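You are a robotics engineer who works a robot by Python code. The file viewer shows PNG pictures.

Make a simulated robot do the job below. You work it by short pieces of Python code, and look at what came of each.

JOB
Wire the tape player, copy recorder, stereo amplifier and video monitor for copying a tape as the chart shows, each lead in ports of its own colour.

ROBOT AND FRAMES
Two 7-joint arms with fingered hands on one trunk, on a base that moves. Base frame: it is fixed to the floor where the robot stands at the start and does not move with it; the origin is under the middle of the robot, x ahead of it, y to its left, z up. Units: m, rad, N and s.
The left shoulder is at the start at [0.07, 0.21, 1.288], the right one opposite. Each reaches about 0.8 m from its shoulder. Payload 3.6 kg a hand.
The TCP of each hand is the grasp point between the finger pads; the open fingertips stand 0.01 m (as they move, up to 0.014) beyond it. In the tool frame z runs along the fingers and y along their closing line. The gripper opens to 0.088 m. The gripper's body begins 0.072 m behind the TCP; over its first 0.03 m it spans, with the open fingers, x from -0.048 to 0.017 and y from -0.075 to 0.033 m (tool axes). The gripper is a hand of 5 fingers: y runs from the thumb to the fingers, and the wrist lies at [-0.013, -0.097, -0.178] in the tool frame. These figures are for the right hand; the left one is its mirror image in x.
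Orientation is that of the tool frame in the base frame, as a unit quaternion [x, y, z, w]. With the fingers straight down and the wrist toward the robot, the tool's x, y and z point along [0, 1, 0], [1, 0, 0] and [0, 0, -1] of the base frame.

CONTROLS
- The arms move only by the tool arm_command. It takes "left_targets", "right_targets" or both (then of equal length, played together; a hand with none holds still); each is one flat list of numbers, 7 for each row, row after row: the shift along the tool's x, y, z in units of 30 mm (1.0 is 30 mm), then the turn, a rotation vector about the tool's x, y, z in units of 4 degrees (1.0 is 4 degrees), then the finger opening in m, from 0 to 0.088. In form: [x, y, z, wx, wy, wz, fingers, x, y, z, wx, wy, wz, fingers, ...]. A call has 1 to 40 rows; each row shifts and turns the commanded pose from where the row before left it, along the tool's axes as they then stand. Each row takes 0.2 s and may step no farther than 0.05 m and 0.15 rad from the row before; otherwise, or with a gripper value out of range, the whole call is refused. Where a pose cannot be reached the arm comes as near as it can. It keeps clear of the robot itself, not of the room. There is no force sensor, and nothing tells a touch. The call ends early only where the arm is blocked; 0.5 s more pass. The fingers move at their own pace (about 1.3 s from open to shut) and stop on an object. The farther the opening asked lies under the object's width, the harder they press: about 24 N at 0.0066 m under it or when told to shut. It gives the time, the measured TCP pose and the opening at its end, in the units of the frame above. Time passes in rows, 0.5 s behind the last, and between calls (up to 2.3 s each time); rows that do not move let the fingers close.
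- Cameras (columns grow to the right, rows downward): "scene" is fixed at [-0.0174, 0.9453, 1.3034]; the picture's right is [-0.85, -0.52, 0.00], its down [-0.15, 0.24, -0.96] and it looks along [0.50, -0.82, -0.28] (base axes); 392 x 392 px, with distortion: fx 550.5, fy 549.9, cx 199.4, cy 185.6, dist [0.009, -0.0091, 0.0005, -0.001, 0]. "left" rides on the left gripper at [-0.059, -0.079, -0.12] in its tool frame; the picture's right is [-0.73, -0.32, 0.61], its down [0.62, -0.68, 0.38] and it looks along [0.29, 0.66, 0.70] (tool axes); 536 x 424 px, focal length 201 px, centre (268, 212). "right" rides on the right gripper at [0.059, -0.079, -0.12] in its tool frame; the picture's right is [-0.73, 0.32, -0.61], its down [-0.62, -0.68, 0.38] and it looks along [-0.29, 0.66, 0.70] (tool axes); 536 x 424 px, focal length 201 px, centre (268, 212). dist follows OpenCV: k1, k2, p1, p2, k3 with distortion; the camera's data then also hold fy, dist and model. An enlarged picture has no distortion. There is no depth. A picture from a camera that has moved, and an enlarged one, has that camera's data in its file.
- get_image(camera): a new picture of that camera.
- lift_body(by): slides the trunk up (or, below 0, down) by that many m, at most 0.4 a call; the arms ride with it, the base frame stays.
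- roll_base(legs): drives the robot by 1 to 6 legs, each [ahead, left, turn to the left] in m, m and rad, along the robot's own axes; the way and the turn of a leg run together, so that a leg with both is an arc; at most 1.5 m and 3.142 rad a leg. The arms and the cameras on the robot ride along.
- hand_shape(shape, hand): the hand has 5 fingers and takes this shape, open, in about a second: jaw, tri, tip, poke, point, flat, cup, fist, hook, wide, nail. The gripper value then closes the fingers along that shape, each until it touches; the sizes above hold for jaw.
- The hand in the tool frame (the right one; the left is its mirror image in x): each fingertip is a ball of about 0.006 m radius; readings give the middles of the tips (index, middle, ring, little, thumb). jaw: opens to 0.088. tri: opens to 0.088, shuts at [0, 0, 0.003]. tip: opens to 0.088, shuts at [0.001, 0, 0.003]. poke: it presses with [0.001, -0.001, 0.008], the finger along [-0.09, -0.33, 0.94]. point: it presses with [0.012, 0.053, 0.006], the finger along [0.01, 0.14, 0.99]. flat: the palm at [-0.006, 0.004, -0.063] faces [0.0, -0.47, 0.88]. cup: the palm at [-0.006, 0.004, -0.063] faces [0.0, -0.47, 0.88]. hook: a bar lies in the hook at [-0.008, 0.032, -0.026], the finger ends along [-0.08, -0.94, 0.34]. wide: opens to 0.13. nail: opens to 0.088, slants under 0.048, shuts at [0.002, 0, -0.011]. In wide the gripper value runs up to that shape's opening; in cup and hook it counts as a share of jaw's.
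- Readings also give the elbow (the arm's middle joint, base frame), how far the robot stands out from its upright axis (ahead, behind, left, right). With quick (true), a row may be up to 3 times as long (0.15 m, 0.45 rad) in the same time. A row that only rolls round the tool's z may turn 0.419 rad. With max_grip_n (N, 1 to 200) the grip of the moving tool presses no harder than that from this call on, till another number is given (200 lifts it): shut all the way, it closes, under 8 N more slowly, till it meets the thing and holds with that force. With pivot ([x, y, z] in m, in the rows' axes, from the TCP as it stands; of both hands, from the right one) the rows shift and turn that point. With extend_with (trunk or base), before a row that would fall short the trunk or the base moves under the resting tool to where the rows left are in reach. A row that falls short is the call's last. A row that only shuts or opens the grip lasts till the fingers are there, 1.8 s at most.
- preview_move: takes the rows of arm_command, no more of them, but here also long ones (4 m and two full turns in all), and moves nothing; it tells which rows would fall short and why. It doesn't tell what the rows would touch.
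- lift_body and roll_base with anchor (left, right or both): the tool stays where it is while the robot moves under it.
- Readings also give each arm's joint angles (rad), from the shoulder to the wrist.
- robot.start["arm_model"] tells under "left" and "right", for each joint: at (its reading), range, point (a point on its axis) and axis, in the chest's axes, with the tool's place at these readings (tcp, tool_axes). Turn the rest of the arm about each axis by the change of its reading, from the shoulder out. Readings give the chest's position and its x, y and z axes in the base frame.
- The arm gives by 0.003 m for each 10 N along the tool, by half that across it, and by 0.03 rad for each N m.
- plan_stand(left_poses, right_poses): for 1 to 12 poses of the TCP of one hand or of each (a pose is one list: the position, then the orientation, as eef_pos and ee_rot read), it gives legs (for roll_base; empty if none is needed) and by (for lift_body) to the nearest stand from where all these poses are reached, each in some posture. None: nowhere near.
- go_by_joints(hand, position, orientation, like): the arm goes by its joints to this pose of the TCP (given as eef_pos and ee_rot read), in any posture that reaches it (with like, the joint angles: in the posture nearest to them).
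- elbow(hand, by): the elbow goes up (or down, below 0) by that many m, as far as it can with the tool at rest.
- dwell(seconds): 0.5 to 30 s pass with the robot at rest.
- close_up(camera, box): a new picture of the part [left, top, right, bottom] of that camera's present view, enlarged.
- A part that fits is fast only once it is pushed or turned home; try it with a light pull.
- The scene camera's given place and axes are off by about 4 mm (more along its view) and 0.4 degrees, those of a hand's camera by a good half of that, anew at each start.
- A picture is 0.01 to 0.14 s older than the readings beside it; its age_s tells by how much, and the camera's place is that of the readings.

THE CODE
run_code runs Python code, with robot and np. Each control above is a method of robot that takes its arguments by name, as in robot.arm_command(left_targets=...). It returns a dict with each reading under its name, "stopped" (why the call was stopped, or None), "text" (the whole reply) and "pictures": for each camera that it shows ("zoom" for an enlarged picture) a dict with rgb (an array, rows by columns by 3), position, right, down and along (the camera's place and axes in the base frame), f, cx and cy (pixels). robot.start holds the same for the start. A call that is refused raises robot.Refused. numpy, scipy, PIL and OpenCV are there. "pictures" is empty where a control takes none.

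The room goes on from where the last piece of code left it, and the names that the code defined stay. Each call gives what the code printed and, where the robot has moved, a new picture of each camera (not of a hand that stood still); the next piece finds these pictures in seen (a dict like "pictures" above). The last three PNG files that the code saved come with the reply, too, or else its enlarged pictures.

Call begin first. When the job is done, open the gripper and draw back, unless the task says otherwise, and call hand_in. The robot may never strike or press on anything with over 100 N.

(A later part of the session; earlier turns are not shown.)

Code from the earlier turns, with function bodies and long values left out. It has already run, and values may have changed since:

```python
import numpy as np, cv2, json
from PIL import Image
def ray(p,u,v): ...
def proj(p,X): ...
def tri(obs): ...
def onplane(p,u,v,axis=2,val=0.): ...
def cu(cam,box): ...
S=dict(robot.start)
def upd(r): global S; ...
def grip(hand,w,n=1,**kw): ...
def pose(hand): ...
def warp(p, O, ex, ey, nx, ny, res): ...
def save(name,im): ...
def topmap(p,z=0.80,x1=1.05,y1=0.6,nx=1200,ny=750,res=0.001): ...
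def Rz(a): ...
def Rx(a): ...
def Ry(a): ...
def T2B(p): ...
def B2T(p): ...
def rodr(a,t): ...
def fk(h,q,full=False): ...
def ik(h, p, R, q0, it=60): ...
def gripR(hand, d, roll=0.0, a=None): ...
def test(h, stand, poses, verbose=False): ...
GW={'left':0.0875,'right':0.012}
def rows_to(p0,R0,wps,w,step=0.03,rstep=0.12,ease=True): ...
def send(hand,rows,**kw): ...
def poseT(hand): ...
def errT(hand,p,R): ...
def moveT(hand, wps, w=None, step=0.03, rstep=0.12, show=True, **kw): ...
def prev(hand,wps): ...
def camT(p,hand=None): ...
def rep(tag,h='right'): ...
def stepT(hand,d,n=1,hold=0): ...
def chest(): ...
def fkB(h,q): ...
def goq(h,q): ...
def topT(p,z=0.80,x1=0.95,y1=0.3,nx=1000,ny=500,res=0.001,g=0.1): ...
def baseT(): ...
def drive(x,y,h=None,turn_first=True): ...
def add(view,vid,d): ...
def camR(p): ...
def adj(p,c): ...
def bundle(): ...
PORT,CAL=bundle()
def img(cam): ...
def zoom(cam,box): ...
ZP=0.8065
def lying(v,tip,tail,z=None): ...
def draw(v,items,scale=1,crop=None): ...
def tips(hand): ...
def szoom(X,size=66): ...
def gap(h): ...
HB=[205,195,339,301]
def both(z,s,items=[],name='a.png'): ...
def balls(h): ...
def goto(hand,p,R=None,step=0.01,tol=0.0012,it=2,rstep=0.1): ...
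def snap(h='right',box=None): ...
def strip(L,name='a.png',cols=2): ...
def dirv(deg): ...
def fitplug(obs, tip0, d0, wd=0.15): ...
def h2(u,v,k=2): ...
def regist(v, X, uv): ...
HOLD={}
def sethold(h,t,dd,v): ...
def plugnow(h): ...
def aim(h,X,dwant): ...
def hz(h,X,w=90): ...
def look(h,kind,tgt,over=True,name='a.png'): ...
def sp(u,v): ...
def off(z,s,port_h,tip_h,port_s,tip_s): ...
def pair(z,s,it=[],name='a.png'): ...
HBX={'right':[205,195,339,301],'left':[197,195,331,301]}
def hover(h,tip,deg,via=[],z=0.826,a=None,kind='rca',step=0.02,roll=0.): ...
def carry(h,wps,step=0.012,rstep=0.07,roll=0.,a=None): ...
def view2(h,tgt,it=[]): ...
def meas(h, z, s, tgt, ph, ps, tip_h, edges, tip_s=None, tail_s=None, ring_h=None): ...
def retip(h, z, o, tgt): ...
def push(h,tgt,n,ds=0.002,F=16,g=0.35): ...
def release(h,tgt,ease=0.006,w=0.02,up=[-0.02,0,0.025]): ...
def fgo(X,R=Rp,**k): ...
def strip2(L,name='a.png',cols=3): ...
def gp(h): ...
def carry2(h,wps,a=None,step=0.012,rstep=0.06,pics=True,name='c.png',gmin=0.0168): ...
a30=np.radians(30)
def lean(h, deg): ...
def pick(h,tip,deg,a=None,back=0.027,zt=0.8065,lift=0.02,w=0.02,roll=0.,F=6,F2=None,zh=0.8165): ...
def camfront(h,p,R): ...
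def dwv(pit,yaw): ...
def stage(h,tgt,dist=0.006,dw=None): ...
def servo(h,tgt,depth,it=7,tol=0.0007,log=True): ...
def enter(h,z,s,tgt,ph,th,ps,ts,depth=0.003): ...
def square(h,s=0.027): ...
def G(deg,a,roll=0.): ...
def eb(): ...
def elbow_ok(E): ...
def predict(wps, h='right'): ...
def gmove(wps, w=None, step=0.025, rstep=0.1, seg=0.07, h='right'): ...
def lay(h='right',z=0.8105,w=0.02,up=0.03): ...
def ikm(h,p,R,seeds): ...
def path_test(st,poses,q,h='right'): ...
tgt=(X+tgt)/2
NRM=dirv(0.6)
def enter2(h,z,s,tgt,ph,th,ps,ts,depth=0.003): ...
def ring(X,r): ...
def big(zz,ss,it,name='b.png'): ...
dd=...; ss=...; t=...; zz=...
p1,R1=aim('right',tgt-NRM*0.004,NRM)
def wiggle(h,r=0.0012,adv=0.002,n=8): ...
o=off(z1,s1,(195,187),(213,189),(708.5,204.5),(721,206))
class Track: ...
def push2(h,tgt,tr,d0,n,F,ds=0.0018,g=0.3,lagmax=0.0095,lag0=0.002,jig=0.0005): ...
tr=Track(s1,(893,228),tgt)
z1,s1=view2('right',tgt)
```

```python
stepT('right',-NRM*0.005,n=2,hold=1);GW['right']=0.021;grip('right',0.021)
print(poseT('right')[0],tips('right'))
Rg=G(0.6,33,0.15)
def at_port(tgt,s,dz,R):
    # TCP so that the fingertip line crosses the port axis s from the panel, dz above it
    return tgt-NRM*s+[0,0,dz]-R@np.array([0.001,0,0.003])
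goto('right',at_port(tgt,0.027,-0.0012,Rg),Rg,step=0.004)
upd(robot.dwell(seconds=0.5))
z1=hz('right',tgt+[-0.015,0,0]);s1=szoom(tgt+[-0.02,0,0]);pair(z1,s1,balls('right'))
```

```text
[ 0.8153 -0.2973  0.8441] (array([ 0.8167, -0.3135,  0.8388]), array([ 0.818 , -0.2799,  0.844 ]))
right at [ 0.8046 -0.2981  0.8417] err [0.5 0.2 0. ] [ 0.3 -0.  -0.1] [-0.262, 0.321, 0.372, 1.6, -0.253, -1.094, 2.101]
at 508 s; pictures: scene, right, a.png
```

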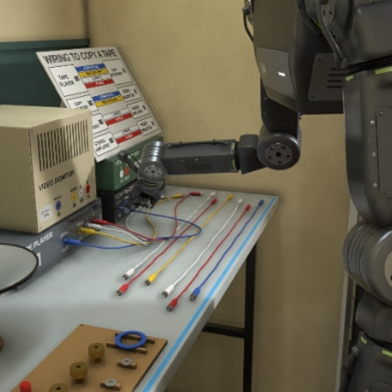

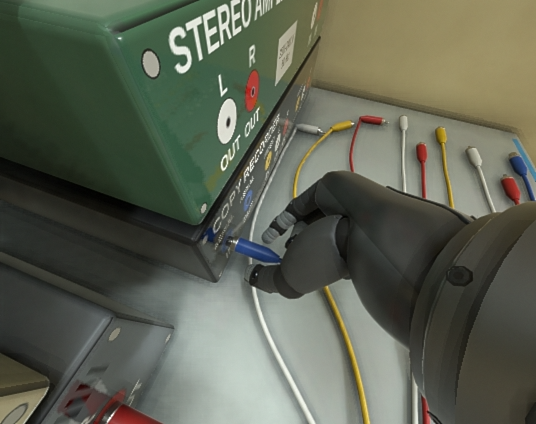

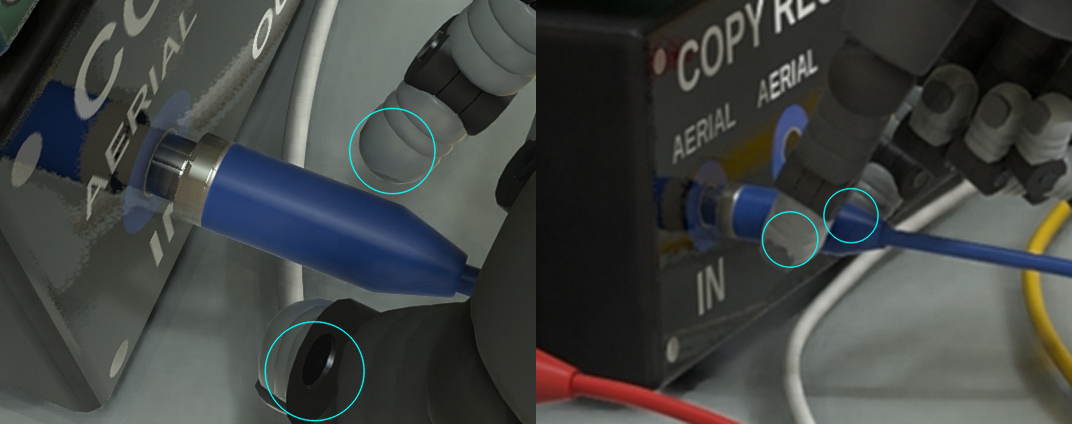

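```python
GW['right']=0;grip('right',0.0,max_grip_n=10);upd(robot.dwell(seconds=0.5));print(gap('right'))
def holdat(h,tgt,depth):
    p,R=poseT(h);HOLD[h]=(R.T@(tgt+NRM*depth-p),R.T@NRM)
holdat('right',tgt,0.0037)
tr=Track(s1,(885,236),tgt)
lag=push2('right',tgt,tr,3.7,7,18,lag0=0,lagmax=0.011,jig=0.0003)
z1,s1=view2('right',tgt)
```

```text
gap 19.4 open 4.9 idx [1.3 9.5 4.6] th [-0.2 -9.7  2. ]
 depth 5.7 dz -2.1 sc 0.90 lag 0.6 [-5.1 -0.2 -0.7] x idx,th 1.0 0.1
 depth 5.7 dz -2.1 sc 0.89 lag 2.1 [-5.4  0.1 -0.8] x idx,th 1.0 0.1
 depth 6.7 dz -2.8 sc 0.87 lag 3.8 [-5.5  1.7 -0.3] x idx,th 1.0 -0.8
 depth 7.2 dz -3.3 sc 0.86 lag 4.9 [-6.1 -0.8 -0.1] x idx,th 1.0 -0.8
 depth 7.2 dz -3.3 sc 0.86 lag 6.4 [-6.4  0.1 -0.1] x idx,th 1.0 -1.6
 depth 7.3 dz -3.5 sc 0.86 lag 7.5 [-7.2  0.5  0.8] x idx,th 1.0 -1.6
 depth 7.5 dz -3.6 sc 0.85 lag 7.9 [-8.6  0.1  0.7] x idx,th 1.0 -1.9
pred off [-8.6  0.1  0.7] gap 16.6 open 3.3 idx [1.  7.8 3.8] th [-1.9 -8.5  2.2]
at 516 s; pictures: scene, right, a.png
```

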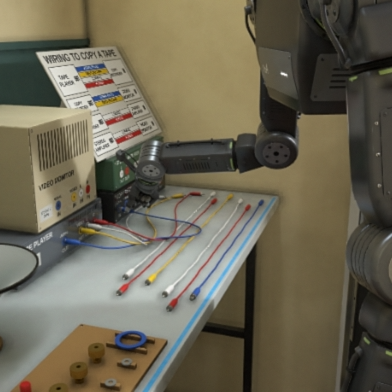

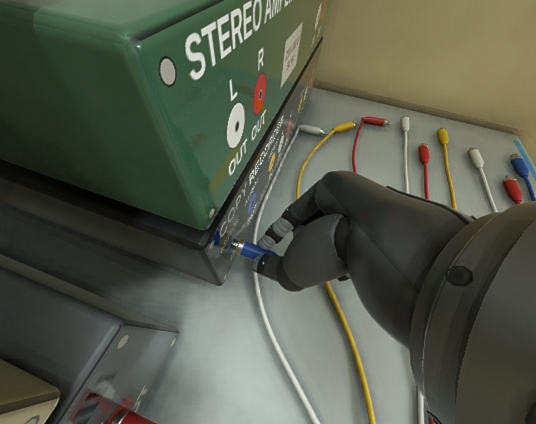

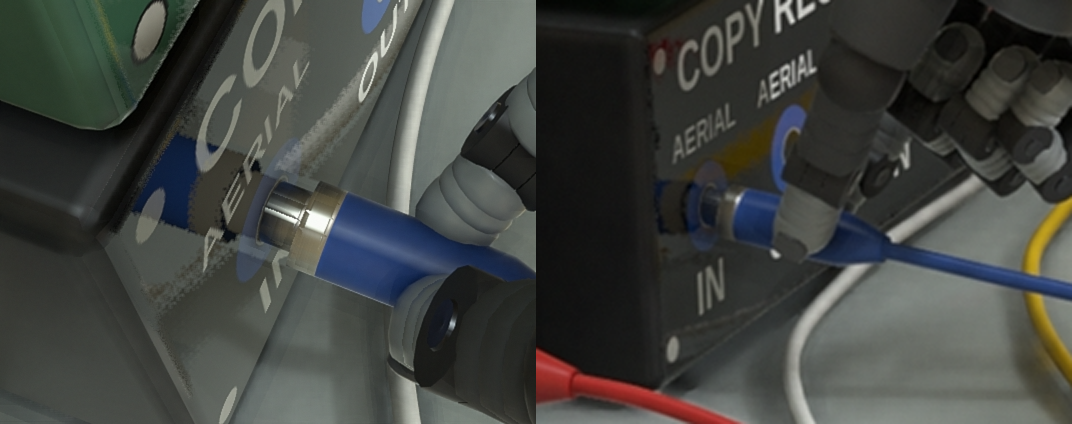

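```python
stepT('right',-NRM*0.005,n=2,hold=2)
z1=hz('right',tgt+[-0.015,0,0]);s1=szoom(tgt+[-0.02,0,0])
ss=regist(s1,tgt,sp(708.5,204.5))
pair(z1,ss,[('aer',tgt+NRM*0.0037,NRM),ring(tgt,0.01)])
```

```text
at 517 s; pictures: scene, a.png
```

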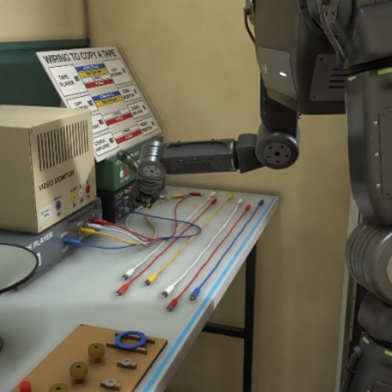

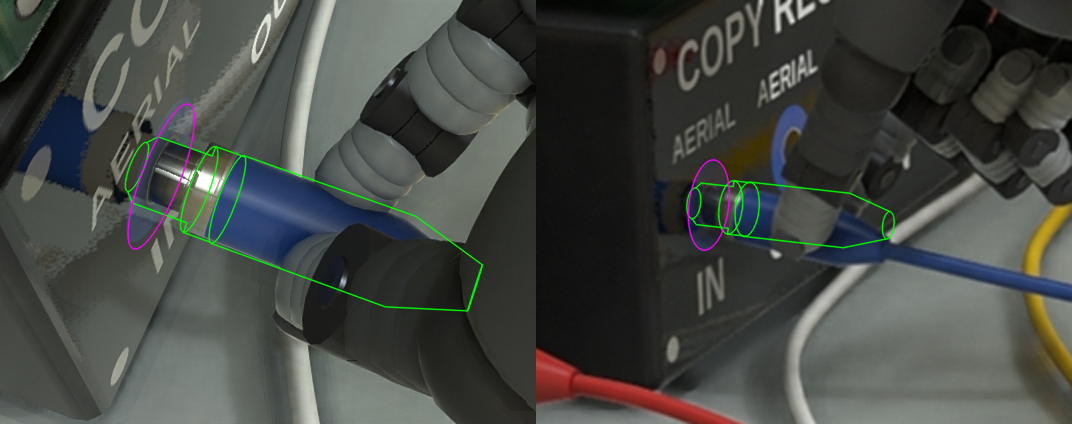

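```python
GW['right']=0.021;grip('right',0.021);upd(robot.dwell(seconds=0.5))
z1=hz('right',tgt+[-0.015,0,0]);s1=szoom(tgt+[-0.02,0,0]);ss=regist(s1,tgt,sp(708.5,204.5))
pair(z1,ss,[('pt',tgt-NRM*0.0433)]+balls('right'));print(poseT('right')[0],tips('right'))
```

```text
[ 0.8119 -0.2968  0.8408] (array([ 0.8136, -0.312 ,  0.8356]), array([ 0.813 , -0.2791,  0.8416]))
at 519 s; pictures: scene, right, a.png
```

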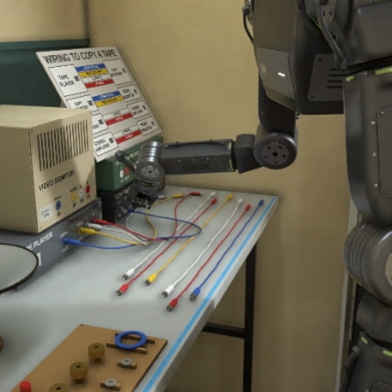

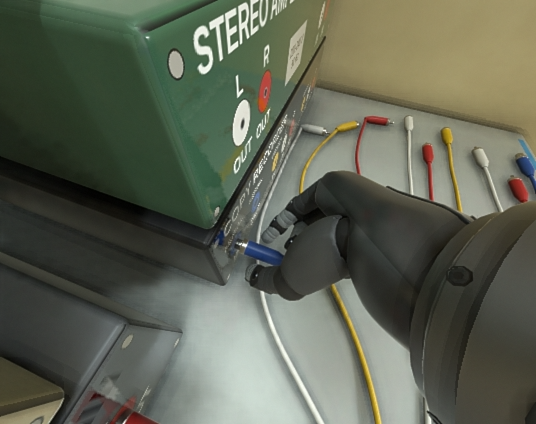

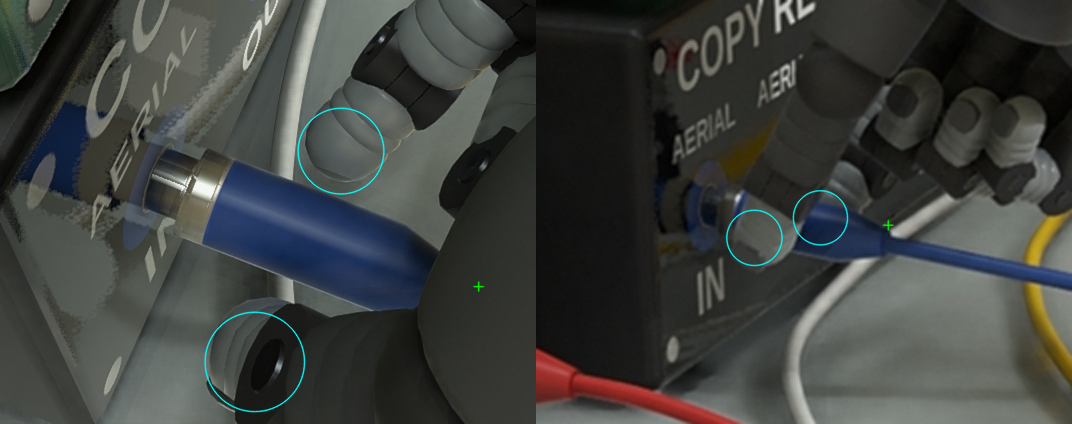

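```python
tgt=np.array([0.8338,-0.2988,0.8406])
goto('right',at_port(tgt,0.023,-0.0045,Rg),Rg,step=0.004)
GW['right']=0;grip('right',0.0,max_grip_n=12);upd(robot.dwell(seconds=0.5));print(gap('right'))
stepT('right',[0,0,0.0025],hold=2)
def idealview(h,tgt,ps,depth,kind='aer',ph=None):
    z=hz(h,tgt+[-0.015,0,0]);s=szoom(tgt+[-0.02,0,0]);ss=regist(s,tgt,sp(*ps))
    pair(z,ss,[(kind,tgt+NRM*depth,NRM)]);print(gap(h),poseT(h)[0]);return z,s
z1,s1=idealview('right',tgt,(708.5,204.5),0.0037)
```

```text
right at [ 0.8085 -0.2977  0.8369] err [ 0.2  1.6 -1.1] [-0.  -0.1 -0.3] [-0.248, 0.33, 0.358, 1.571, -0.265, -1.082, 2.119]
gap 16.7 open 7.9 idx [1.3 7.9 3.1] th [ 0.2 -8.8  2.5]
gap 16.7 open 7.6 idx [1.3 7.9 3.1] th [ 0.2 -8.8  2.5] [ 0.8092 -0.2984  0.8399]
at 525 s; pictures: scene, right, a.png
```

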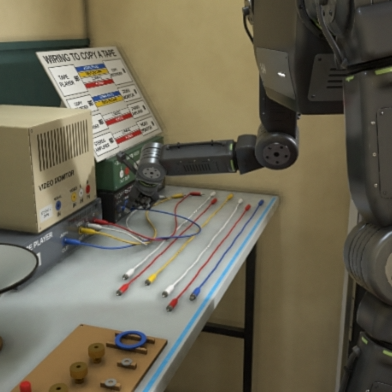

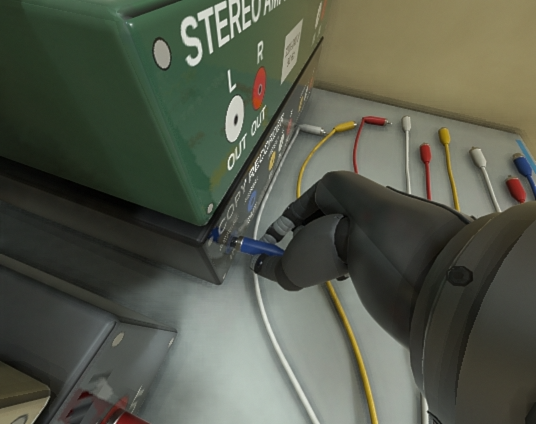

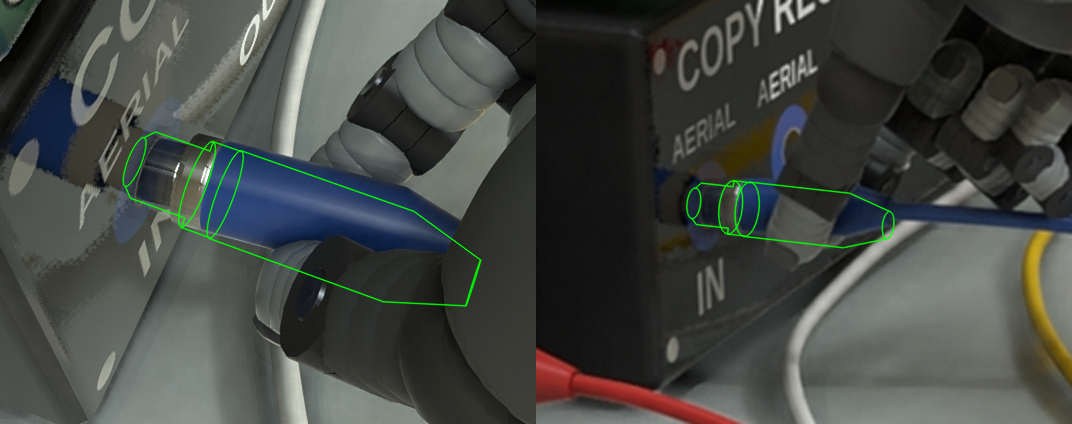

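```python
stepT('right',[0,0.0016,-0.0012],hold=2)
z1,s1=idealview('right',tgt,(708.5,204.5),0.0037);save('b.png',np.array(Image.open('a.png')))
holdat('right',tgt,0.0037)
push('right',tgt,4,F=18,g=0.3)
z1,s1=idealview('right',tgt,(708.5,204.5),0.0037)
```

```text
gap 15.7 open 7.5 idx [1.3 7.9 3.1] th [-0.3 -7.7  2.4] [ 0.8088 -0.2977  0.838 ]
 off [-4.3 -0.4 -0.9] gap 15.6 
 off [-5.5 -0.5  0.4] gap 13.2 
 off [-5.9  0.7  0.2] gap 12.5 
 off [-6.4  0.7  0.6] gap 13.7 
gap 13.7 open 7.1 idx [1.7 6.4 3.5] th [-2.3 -6.3  0.3] [ 0.8115 -0.2984  0.8375]
at 528 s; pictures: scene, b.png, a.png
```

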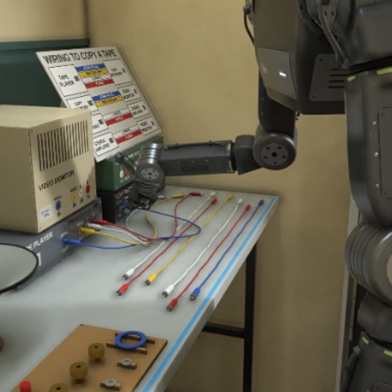

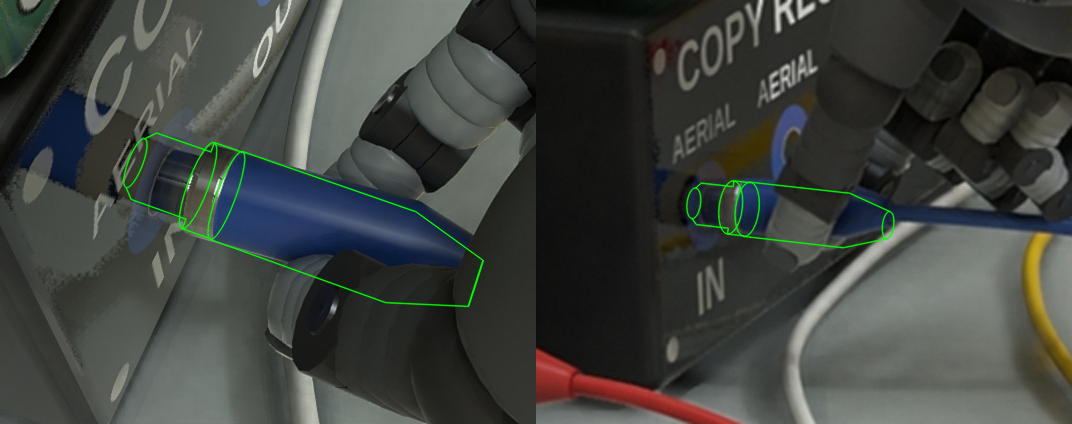

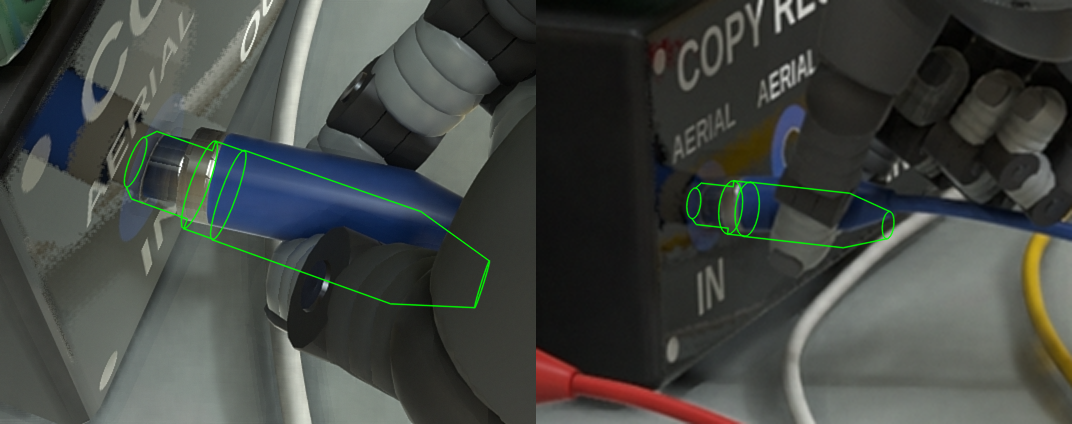

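```python
stepT('right',-NRM*0.005,n=2,hold=0);GW['right']=0.022;grip('right',0.022)
goto('right',at_port(tgt,0.025,-0.001,Rg),Rg,step=0.004)
upd(robot.dwell(seconds=0.5))
z1=hz('right',tgt+[-0.018,0,0]);s1=szoom(tgt+[-0.02,0,0]);pair(z1,s1)
```

```text
right at [ 0.8072 -0.2997  0.8422] err [ 0.8 -0.3  0.7] [-0.3 -0.2  0.2] [-0.262, 0.33, 0.368, 1.595, -0.253, -1.087, 2.1]
at 532 s; pictures: scene, right, a.png
```

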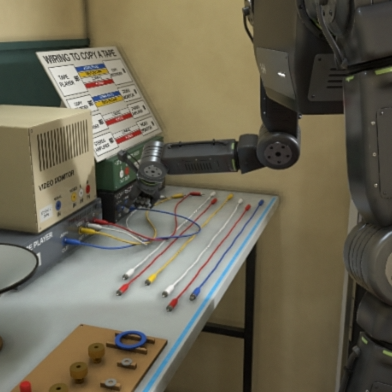

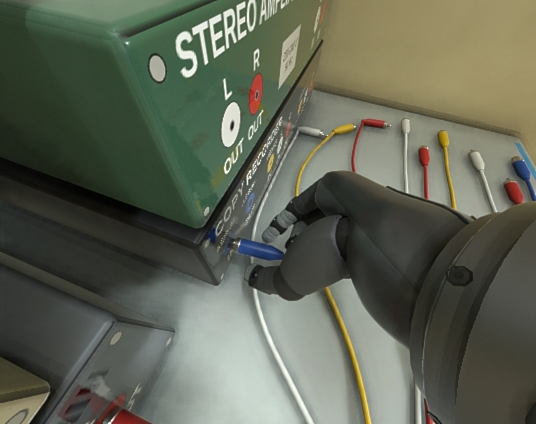

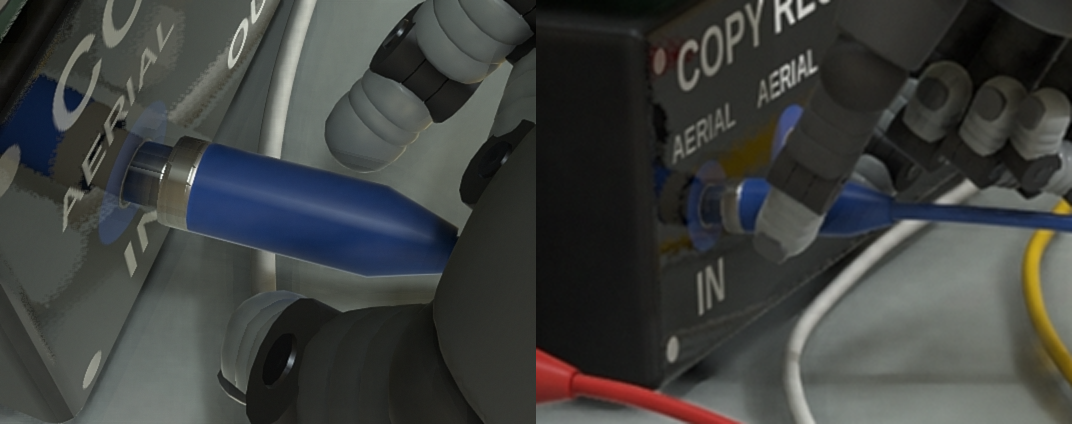

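```python
def inport(z,s,tgt,ph,ps,edges,ring_h,tail_s):
    zz=regist(z,tgt,ph);ss=regist(s,tgt,sp(*ps))
    t,dd=fitplug([(zz,'e',0.006,e) for e in edges]+[(zz,'c',0.013,ring_h),(ss,'c',0.047,sp(*tail_s)),(zz,'c',0.0037,ph),(ss,'c',0.0037,sp(*ps))],tgt+NRM*0.0037,NRM,wd=0.4)
    print('depth',(t-tgt)@NRM,'port seen at',tri([(z,*ph),(s,*sp(*ps))]));return t,dd,zz,ss
t,dd,zz,ss=inport(z1,s1,tgt,(134,173),(708.5,204.5),[(211,143),(385,184),(187,230),(362,274)],(199,187),(892,211))
print(t-dd*0.028,np.mean(tips('right'),0))
pair(zz,ss,[('aer',t,dd)],'b.png')
```

```text
tip [ 0.8378 -0.2987  0.8401] yaw 6.3 pitch -2.7 maxres 0.8
depth 0.003984262568353446 port seen at (array([ 0.8337, -0.2974,  0.841 ]), [0.0006, 0.0006])
[ 0.81   -0.3018  0.8414] [ 0.8095 -0.2988  0.8402]
at 532 s; pictures: b.png
```

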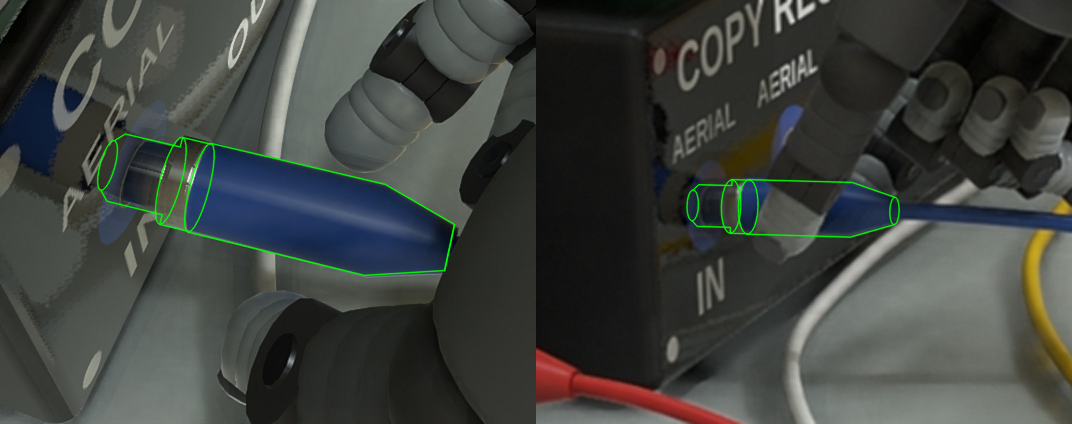

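```python
def trim(h,want,axes=(1,2),tol=0.0005,it=8):
    for i in range(it):
        e=np.array(want)-poseT(h)[0];m=np.zeros(3);m[list(axes)]=1;e*=m
        if np.abs(e[2])<tol and np.abs(e[1])<2*tol: break
        stepT(h,e*(0.7 if i==0 else 0.4),hold=1)
    print('trim',np.round((poseT(h)[0]-want)*1000,1),i)
p=poseT('right')[0];trim('right',p+[0,0.0,0.0009])
GW['right']=0;grip('right',0.0,max_grip_n=8);upd(robot.dwell(seconds=0.5));print(gap('right'),poseT('right')[0])
z1,s1=idealview('right',tgt,(708.5,204.5),0.004)
```

```text
trim [-0.4 -0.3 -0.5] 2
gap 20.2 open 6.7 idx [2.2 8.6 3.8] th [  0.2 -11.3   1. ] [ 0.8074 -0.2989  0.8427]
gap 20.2 open 6.7 idx [2.2 8.6 3.8] th [  0.2 -11.3   1. ] [ 0.8074 -0.2989  0.8427]
at 535 s; pictures: scene, right, a.png
```

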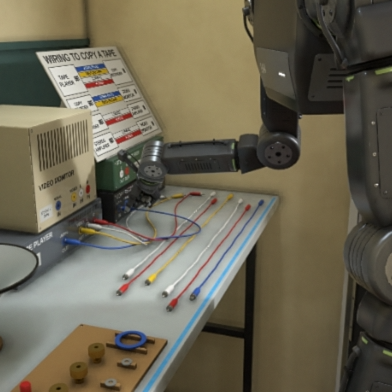

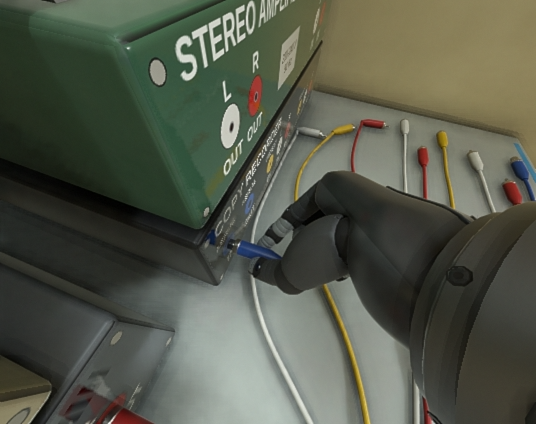

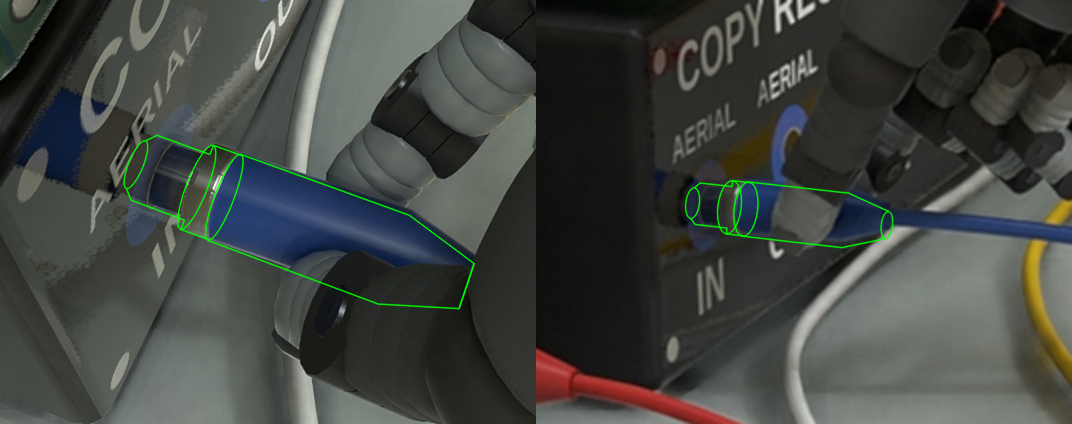

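```python
holdat('right',tgt+[0,0,0.0008],0.004)
push('right',tgt,4,F=14,g=0.4)
z1,s1=idealview('right',tgt,(708.5,204.5),0.004)
```

```text
off [-4.5  0.  -1. ] gap 17.2 
 off [-2.6 -0.5 -0.5] gap 18.5 
 off [-3.9  1.3 -1.5] gap 18.9 
 off [-4.8  1.  -1.2] gap 18.7 
gap 18.7 open 5.4 idx [2.2 8.2 4.2] th [-2.7 -9.7  2.2] [ 0.8082 -0.2999  0.8433]
at 538 s; pictures: scene, right, a.png
```

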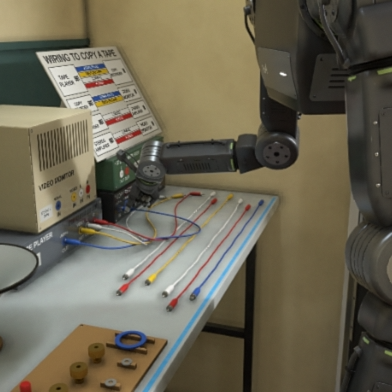

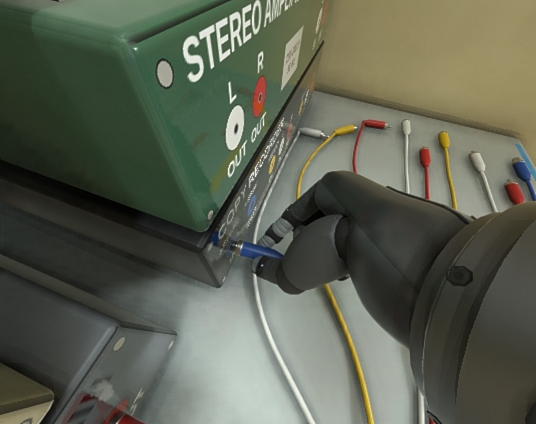

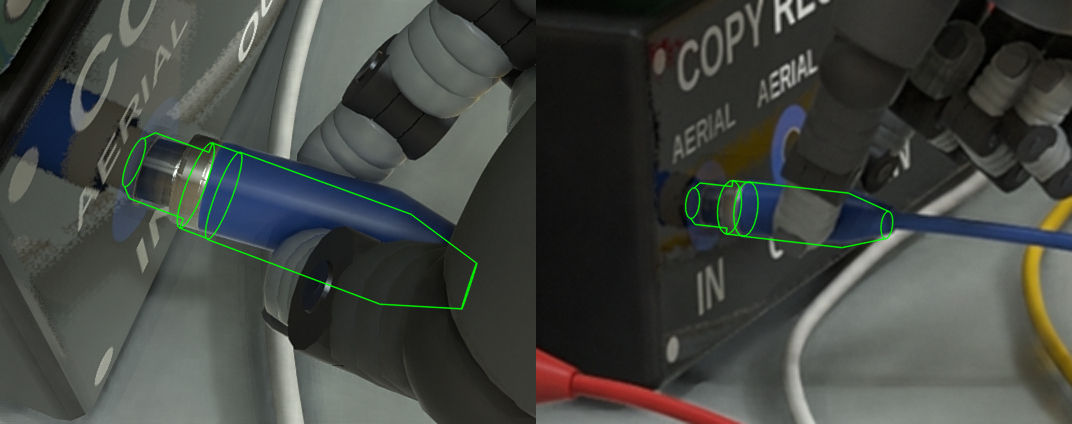

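```python
grip('right',0.0,max_grip_n=20)
stepT('right',[0.0005,0.002,-0.001],hold=1);print((tgt-plugnow('right')[0])*1000,gap('right'))
stepT('right',[0.002,0.0003,0],hold=1);print((tgt-plugnow('right')[0])*1000,gap('right'))
stepT('right',[0.002,0.0003,0],hold=2);print((tgt-plugnow('right')[0])*1000,gap('right'))
z1,s1=idealview('right',tgt,(708.5,204.5),0.004)
```

```text
[-5.8481 -1.3907  0.1875] gap 17.2 open 4.4 idx [2.2 8.2 4.2] th [-0.5 -8.5  1. ]
[-8.0926 -0.9459  0.285 ] gap 18.1 open 4.3 idx [2.2 8.2 4.2] th [-0.1 -9.4  0.5]
[-10.5553  -1.4201  -0.215 ] gap 18.1 open 4.3 idx [2.2 8.2 4.2] th [-0.1 -9.4  0.5]
gap 18.1 open 4.3 idx [2.2 8.2 4.2] th [-0.1 -9.4  0.5] [ 0.814  -0.2975  0.8423]
at 541 s; pictures: scene, right, a.png
```

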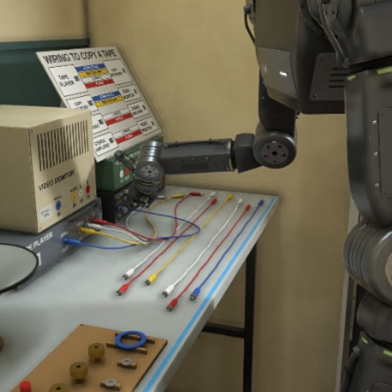

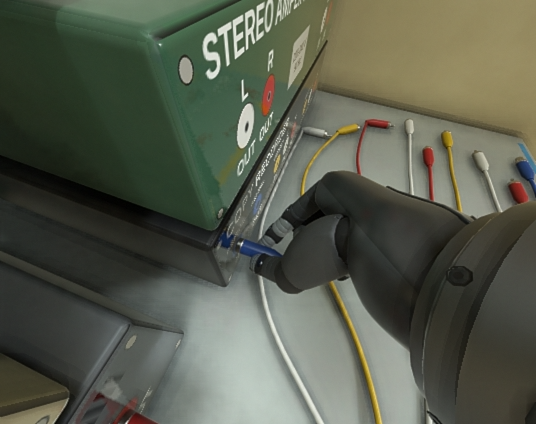

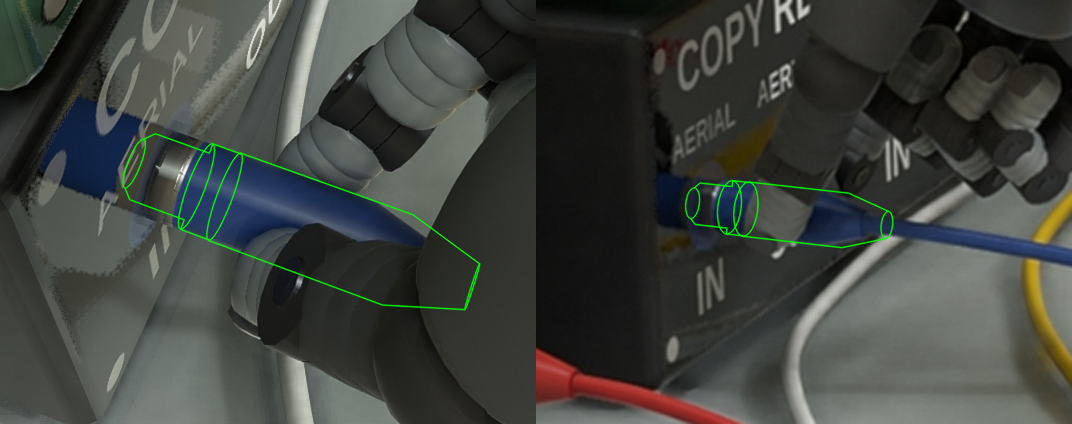

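```python
stepT('right',[0.0015,0,0],hold=2);print((tgt-plugnow('right')[0])*1000)
release('right',tgt,ease=0.010,w=0.02,up=[-0.02,-0.004,0.025])
PORT['cr_Ain']=tgt.copy()
tip=np.array([0.518,-0.596,ZP]);g=tip-dirv(-90)*0.028
wp=[([0.74,-0.34,0.89],G(0,28)),([0.64,-0.47,0.88],G(-35,27)),([0.55,-0.53,0.87],G(-70,27)),([g[0],g[1],0.85],G(-90,27)),([g[0],g[1],0.826],G(-90,27))]
predict(wp);prev('right',wp)
```

```text
[-10.9675  -1.4304  -0.515 ]
eased [-7.8 -1.5  0.7]
  pred [ 0.74 -0.34  0.89] q [-0.48  0.34  0.44  1.87 -0.27 -1.27  2.03] err 0.000 elbow [ 0.36 -0.28  1.08] 
  pred [ 0.64 -0.47  0.88] q [-0.49  0.26  0.75  1.73 -0.27 -1.41  2.21] err 0.009 elbow [ 0.34 -0.27  1.07] 
  pred [ 0.55 -0.53  0.87] q [-0.06  0.11  1.32  1.52 -0.68 -1.41  2.11] err 0.022 elbow [ 0.42 -0.19  1.04] 
  pred [ 0.518 -0.568  0.85 ] q [ 0.12  0.3   1.59  1.17 -0.92 -1.41  2.27] err 0.008 elbow [ 0.49 -0.22  1.06] 
  pred [ 0.518 -0.568  0.826] q [ 0.12  0.33  1.6   1.06 -0.92 -1.37  2.34] err 0.000 elbow [ 0.49 -0.23  1.06] 
every row is in reach
right fingertips at the last pose, as now bent (base frame): [[0.614, -0.446, 0.824], [0.627, -0.416, 0.86], [0.627, -0.401, 0.859], [0.625, -0.39, 0.86], [0.646, -0.438, 0.825]]
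at 545 s; pictures: scene, right, b.png
```

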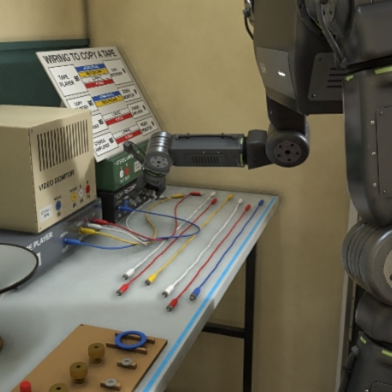

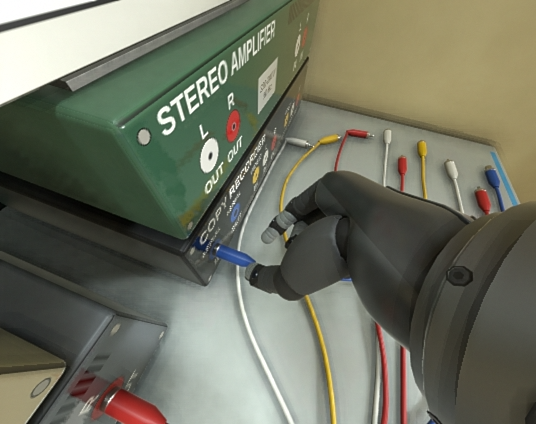

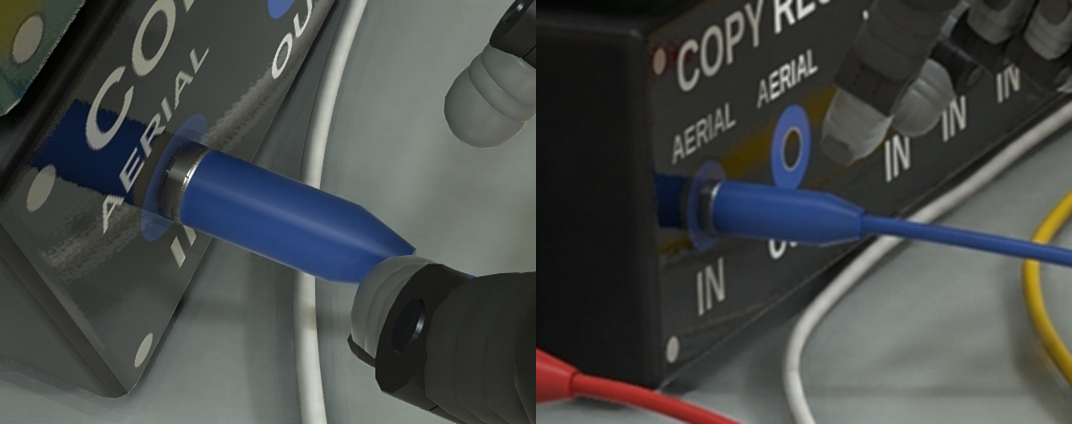

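```python
gmove(wp,w=0.022)
upd(robot.dwell(seconds=0.5))
z1=zoom('right',HB);s1=szoom(g);pair(z1,s1,[('aer',tip,dirv(-90))])
```

```text
at [ 0.5192 -0.5663  0.8259] [ 1.2  1.7 -0.1] [ 0.3 -0.2 -0.4] elbow [ 0.5217 -0.2131  1.0643] [0.264, 0.328, 1.787, 1.094, -1.127, -1.267, 2.25]
at 555 s; pictures: scene, right, a.png
```

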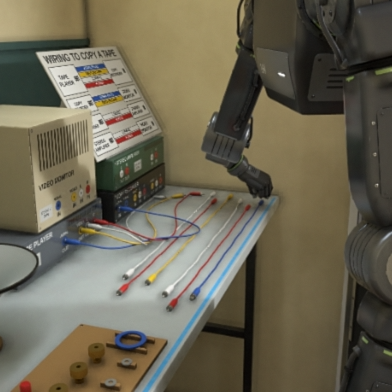

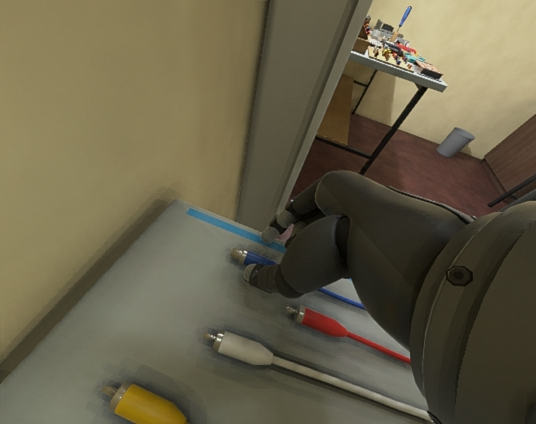

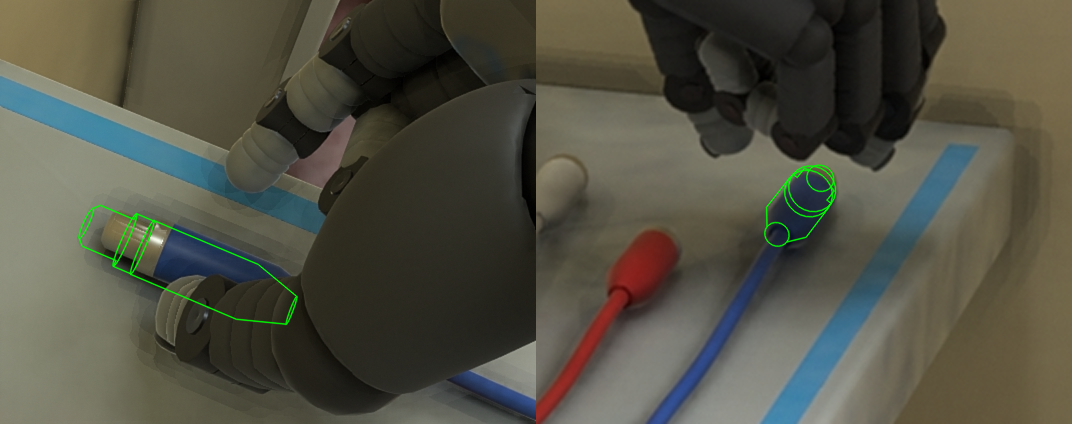

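```python
a=onplane(z1,108,233,2,ZP);print(a);a27=np.radians(27)
z1,s1=pick('right',a,-90,a=a27,back=0.027,zt=0.803,F=7,F2=6,w=0.02)
tgt=PORT['cr_Aout']+[0,-0.002,-0.0005]
ok=carry2('right',[([0.57,-0.535,0.84],-68),([0.64,-0.49,0.845],-42),([0.71,-0.42,0.848],-18),([0.78,-0.345,0.845],0,0.2,a30)],a=a27,step=0.018,rstep=0.09)
if ok: z1,s1=view2('right',tgt)
```

```text
[ 0.5181 -0.5908  0.8065]
right at [ 0.5174 -0.5642  0.8172] err [-0.7 -0.4  0.7] [-0.2 -0.3  0.2] [0.253, 0.321, 1.787, 1.07, -1.126, -1.241, 2.278]
down [ 0.5166 -0.5637  0.8104] balls [0.8089 0.8089]
shut [ 0.5163 -0.5643  0.809 ] gap 18.8 open 18.7 idx [0.5 8.5 0.8] th [  3.5 -10.1   1. ] balls [0.8085 0.8097]
up [ 0.5169 -0.5648  0.8293] gap 19.2 open 6.4 idx [1.1 9.8 3.6] th [ 0.  -9.3  1.9]
[ 0.5703 -0.5334  0.8401] -68 gap 8.7 open 0.0 i [0.332, 0.122, 1.717, 1.377, -1.073, -1.082, 1.915]
WEAK/LOST
at 563 s; pictures: scene, right, a.png, c.png
```

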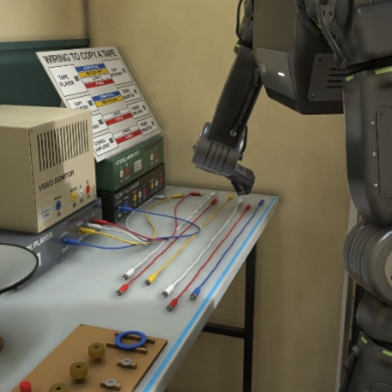

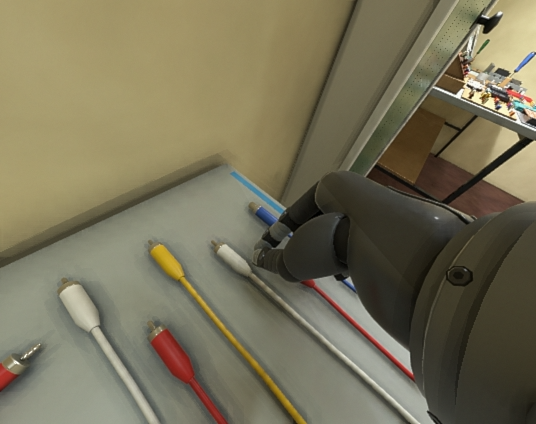

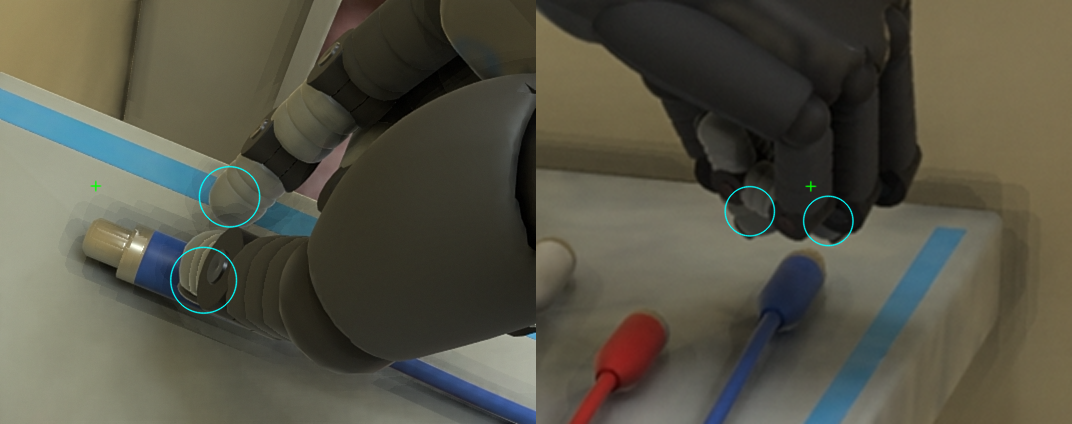

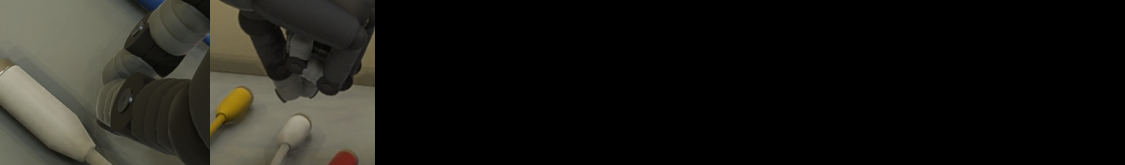

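```python
def pick(h,tip,deg,a=None,back=0.027,zt=0.806,lift=0.02,w=0.02,w2=0.013,roll=0.,F=6,zh=0.8165,zc=0.812):
    d=dirv(deg);g=np.array([tip[0],tip[1],ZP])-d*back;R=gripR(h,d,roll,a=a)
    if GW[h]!=w: GW[h]=w;grip(h,w)
    if np.linalg.norm(poseT(h)[0][:2]-g[:2])>0.01: moveT(h,[([g[0],g[1],max(0.84,poseT(h)[0][2]-0.02)],R),([g[0],g[1],0.828],R)],show=False,step=0.02,rstep=0.1)
    goto(h,[g[0],g[1],zh],R)
    stepT(h,[0,0,zc-poseT(h)[0][2]],n=2,hold=1)
    GW[h]=w2;grip(h,w2,max_grip_n=F);print('near',poseT(h)[0],gap(h))
    stepT(h,[0,0,zt-zc],n=2,hold=1);print('down',poseT(h)[0],gap(h),'balls',np.array(tips(h))[:,2])
    GW[h]=0;grip(h,0.0,max_grip_n=F);upd(robot.dwell(seconds=0.6));print('shut',poseT(h)[0],gap(h),'balls',np.array(tips(h))[:,2])
    stepT(h,[0,0,lift+0.809-zt],n=4,hold=1);print('up',poseT(h)[0],gap(h))
    p,R1=poseT(h);HOLD[h]=(R.T@(d*back+[0,0,-0.002]),R.T@d)
    z=zoom(h,HBX[h]);s=szoom(p);t,dd=plugnow(h);pair(z,s,[('pt',t)]+balls(h),name='b.png');return z,s
GW['right']=0.022;grip('right',0.022)
gmove([([0.518,-0.564,0.85],G(-90,27)),([0.518,-0.564,0.826],G(-90,27))])
z1=zoom('right',HB);s1=szoom(g);pair(z1,s1,[('aer',a,dirv(-90))])
```

```text
at [ 0.5182 -0.5613  0.8279] [0.2 2.7 1.9] [0.  0.2 0.1] elbow [ 0.5426 -0.1989  1.0704] [0.353, 0.33, 1.894, 1.121, -1.257, -1.185, 2.21]
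at 566 s; pictures: scene, right, a.png
```

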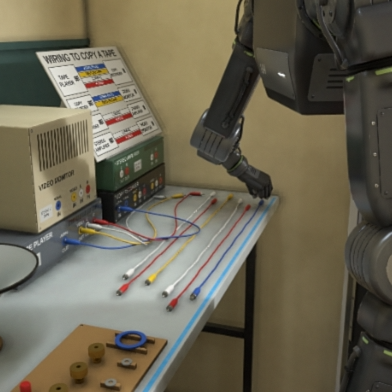

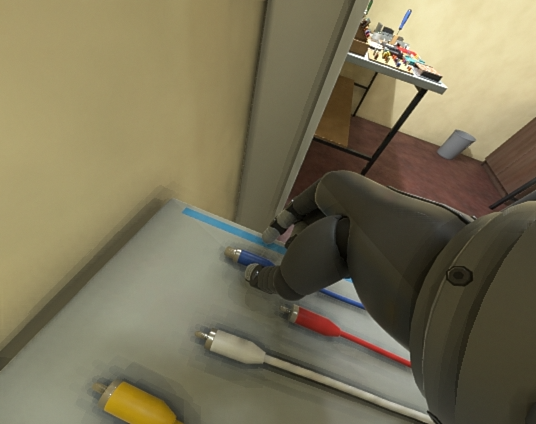

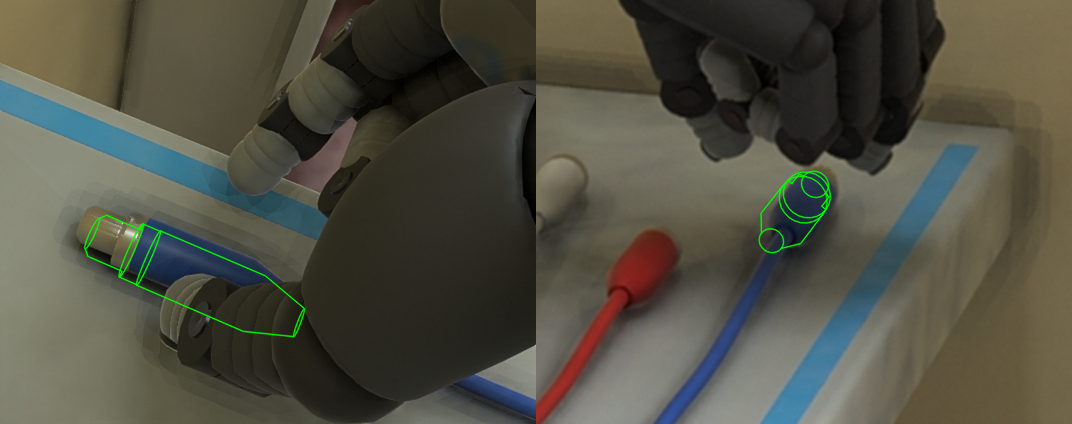

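```python
a=onplane(z1,84,224,2,ZP);print(a)
z1,s1=pick('right',a,-90,a=a27)
```

```text
[ 0.517  -0.5932  0.8065]
right at [ 0.5184 -0.5671  0.8179] err [ 1.4 -1.   1.4] [-0.   0.3 -0.1] [0.326, 0.358, 1.899, 1.042, -1.258, -1.169, 2.253]
near [ 0.5165 -0.5662  0.8112] gap 24.7 open 15.2 idx [ 1.  12.1  2.8] th [ -0.5 -12.5   2.1]
down [ 0.5161 -0.5672  0.8097] gap 20.5 open 12.5 idx [ 0.6 10.1  2.7] th [  1.8 -10.4   2.6] balls [0.8076 0.8082]
shut [ 0.5157 -0.5672  0.81  ] gap 19.6 open 8.3 idx [1.6 6.9 2.1] th [  2.1 -12.7   1.2] balls [0.8089 0.8099]
up [ 0.5166 -0.5682  0.8275] gap 21.6 open 8.2 idx [1.1 9.3 3.7] th [  1.2 -12.2   1.7]
at 575 s; pictures: scene, right, b.png
```

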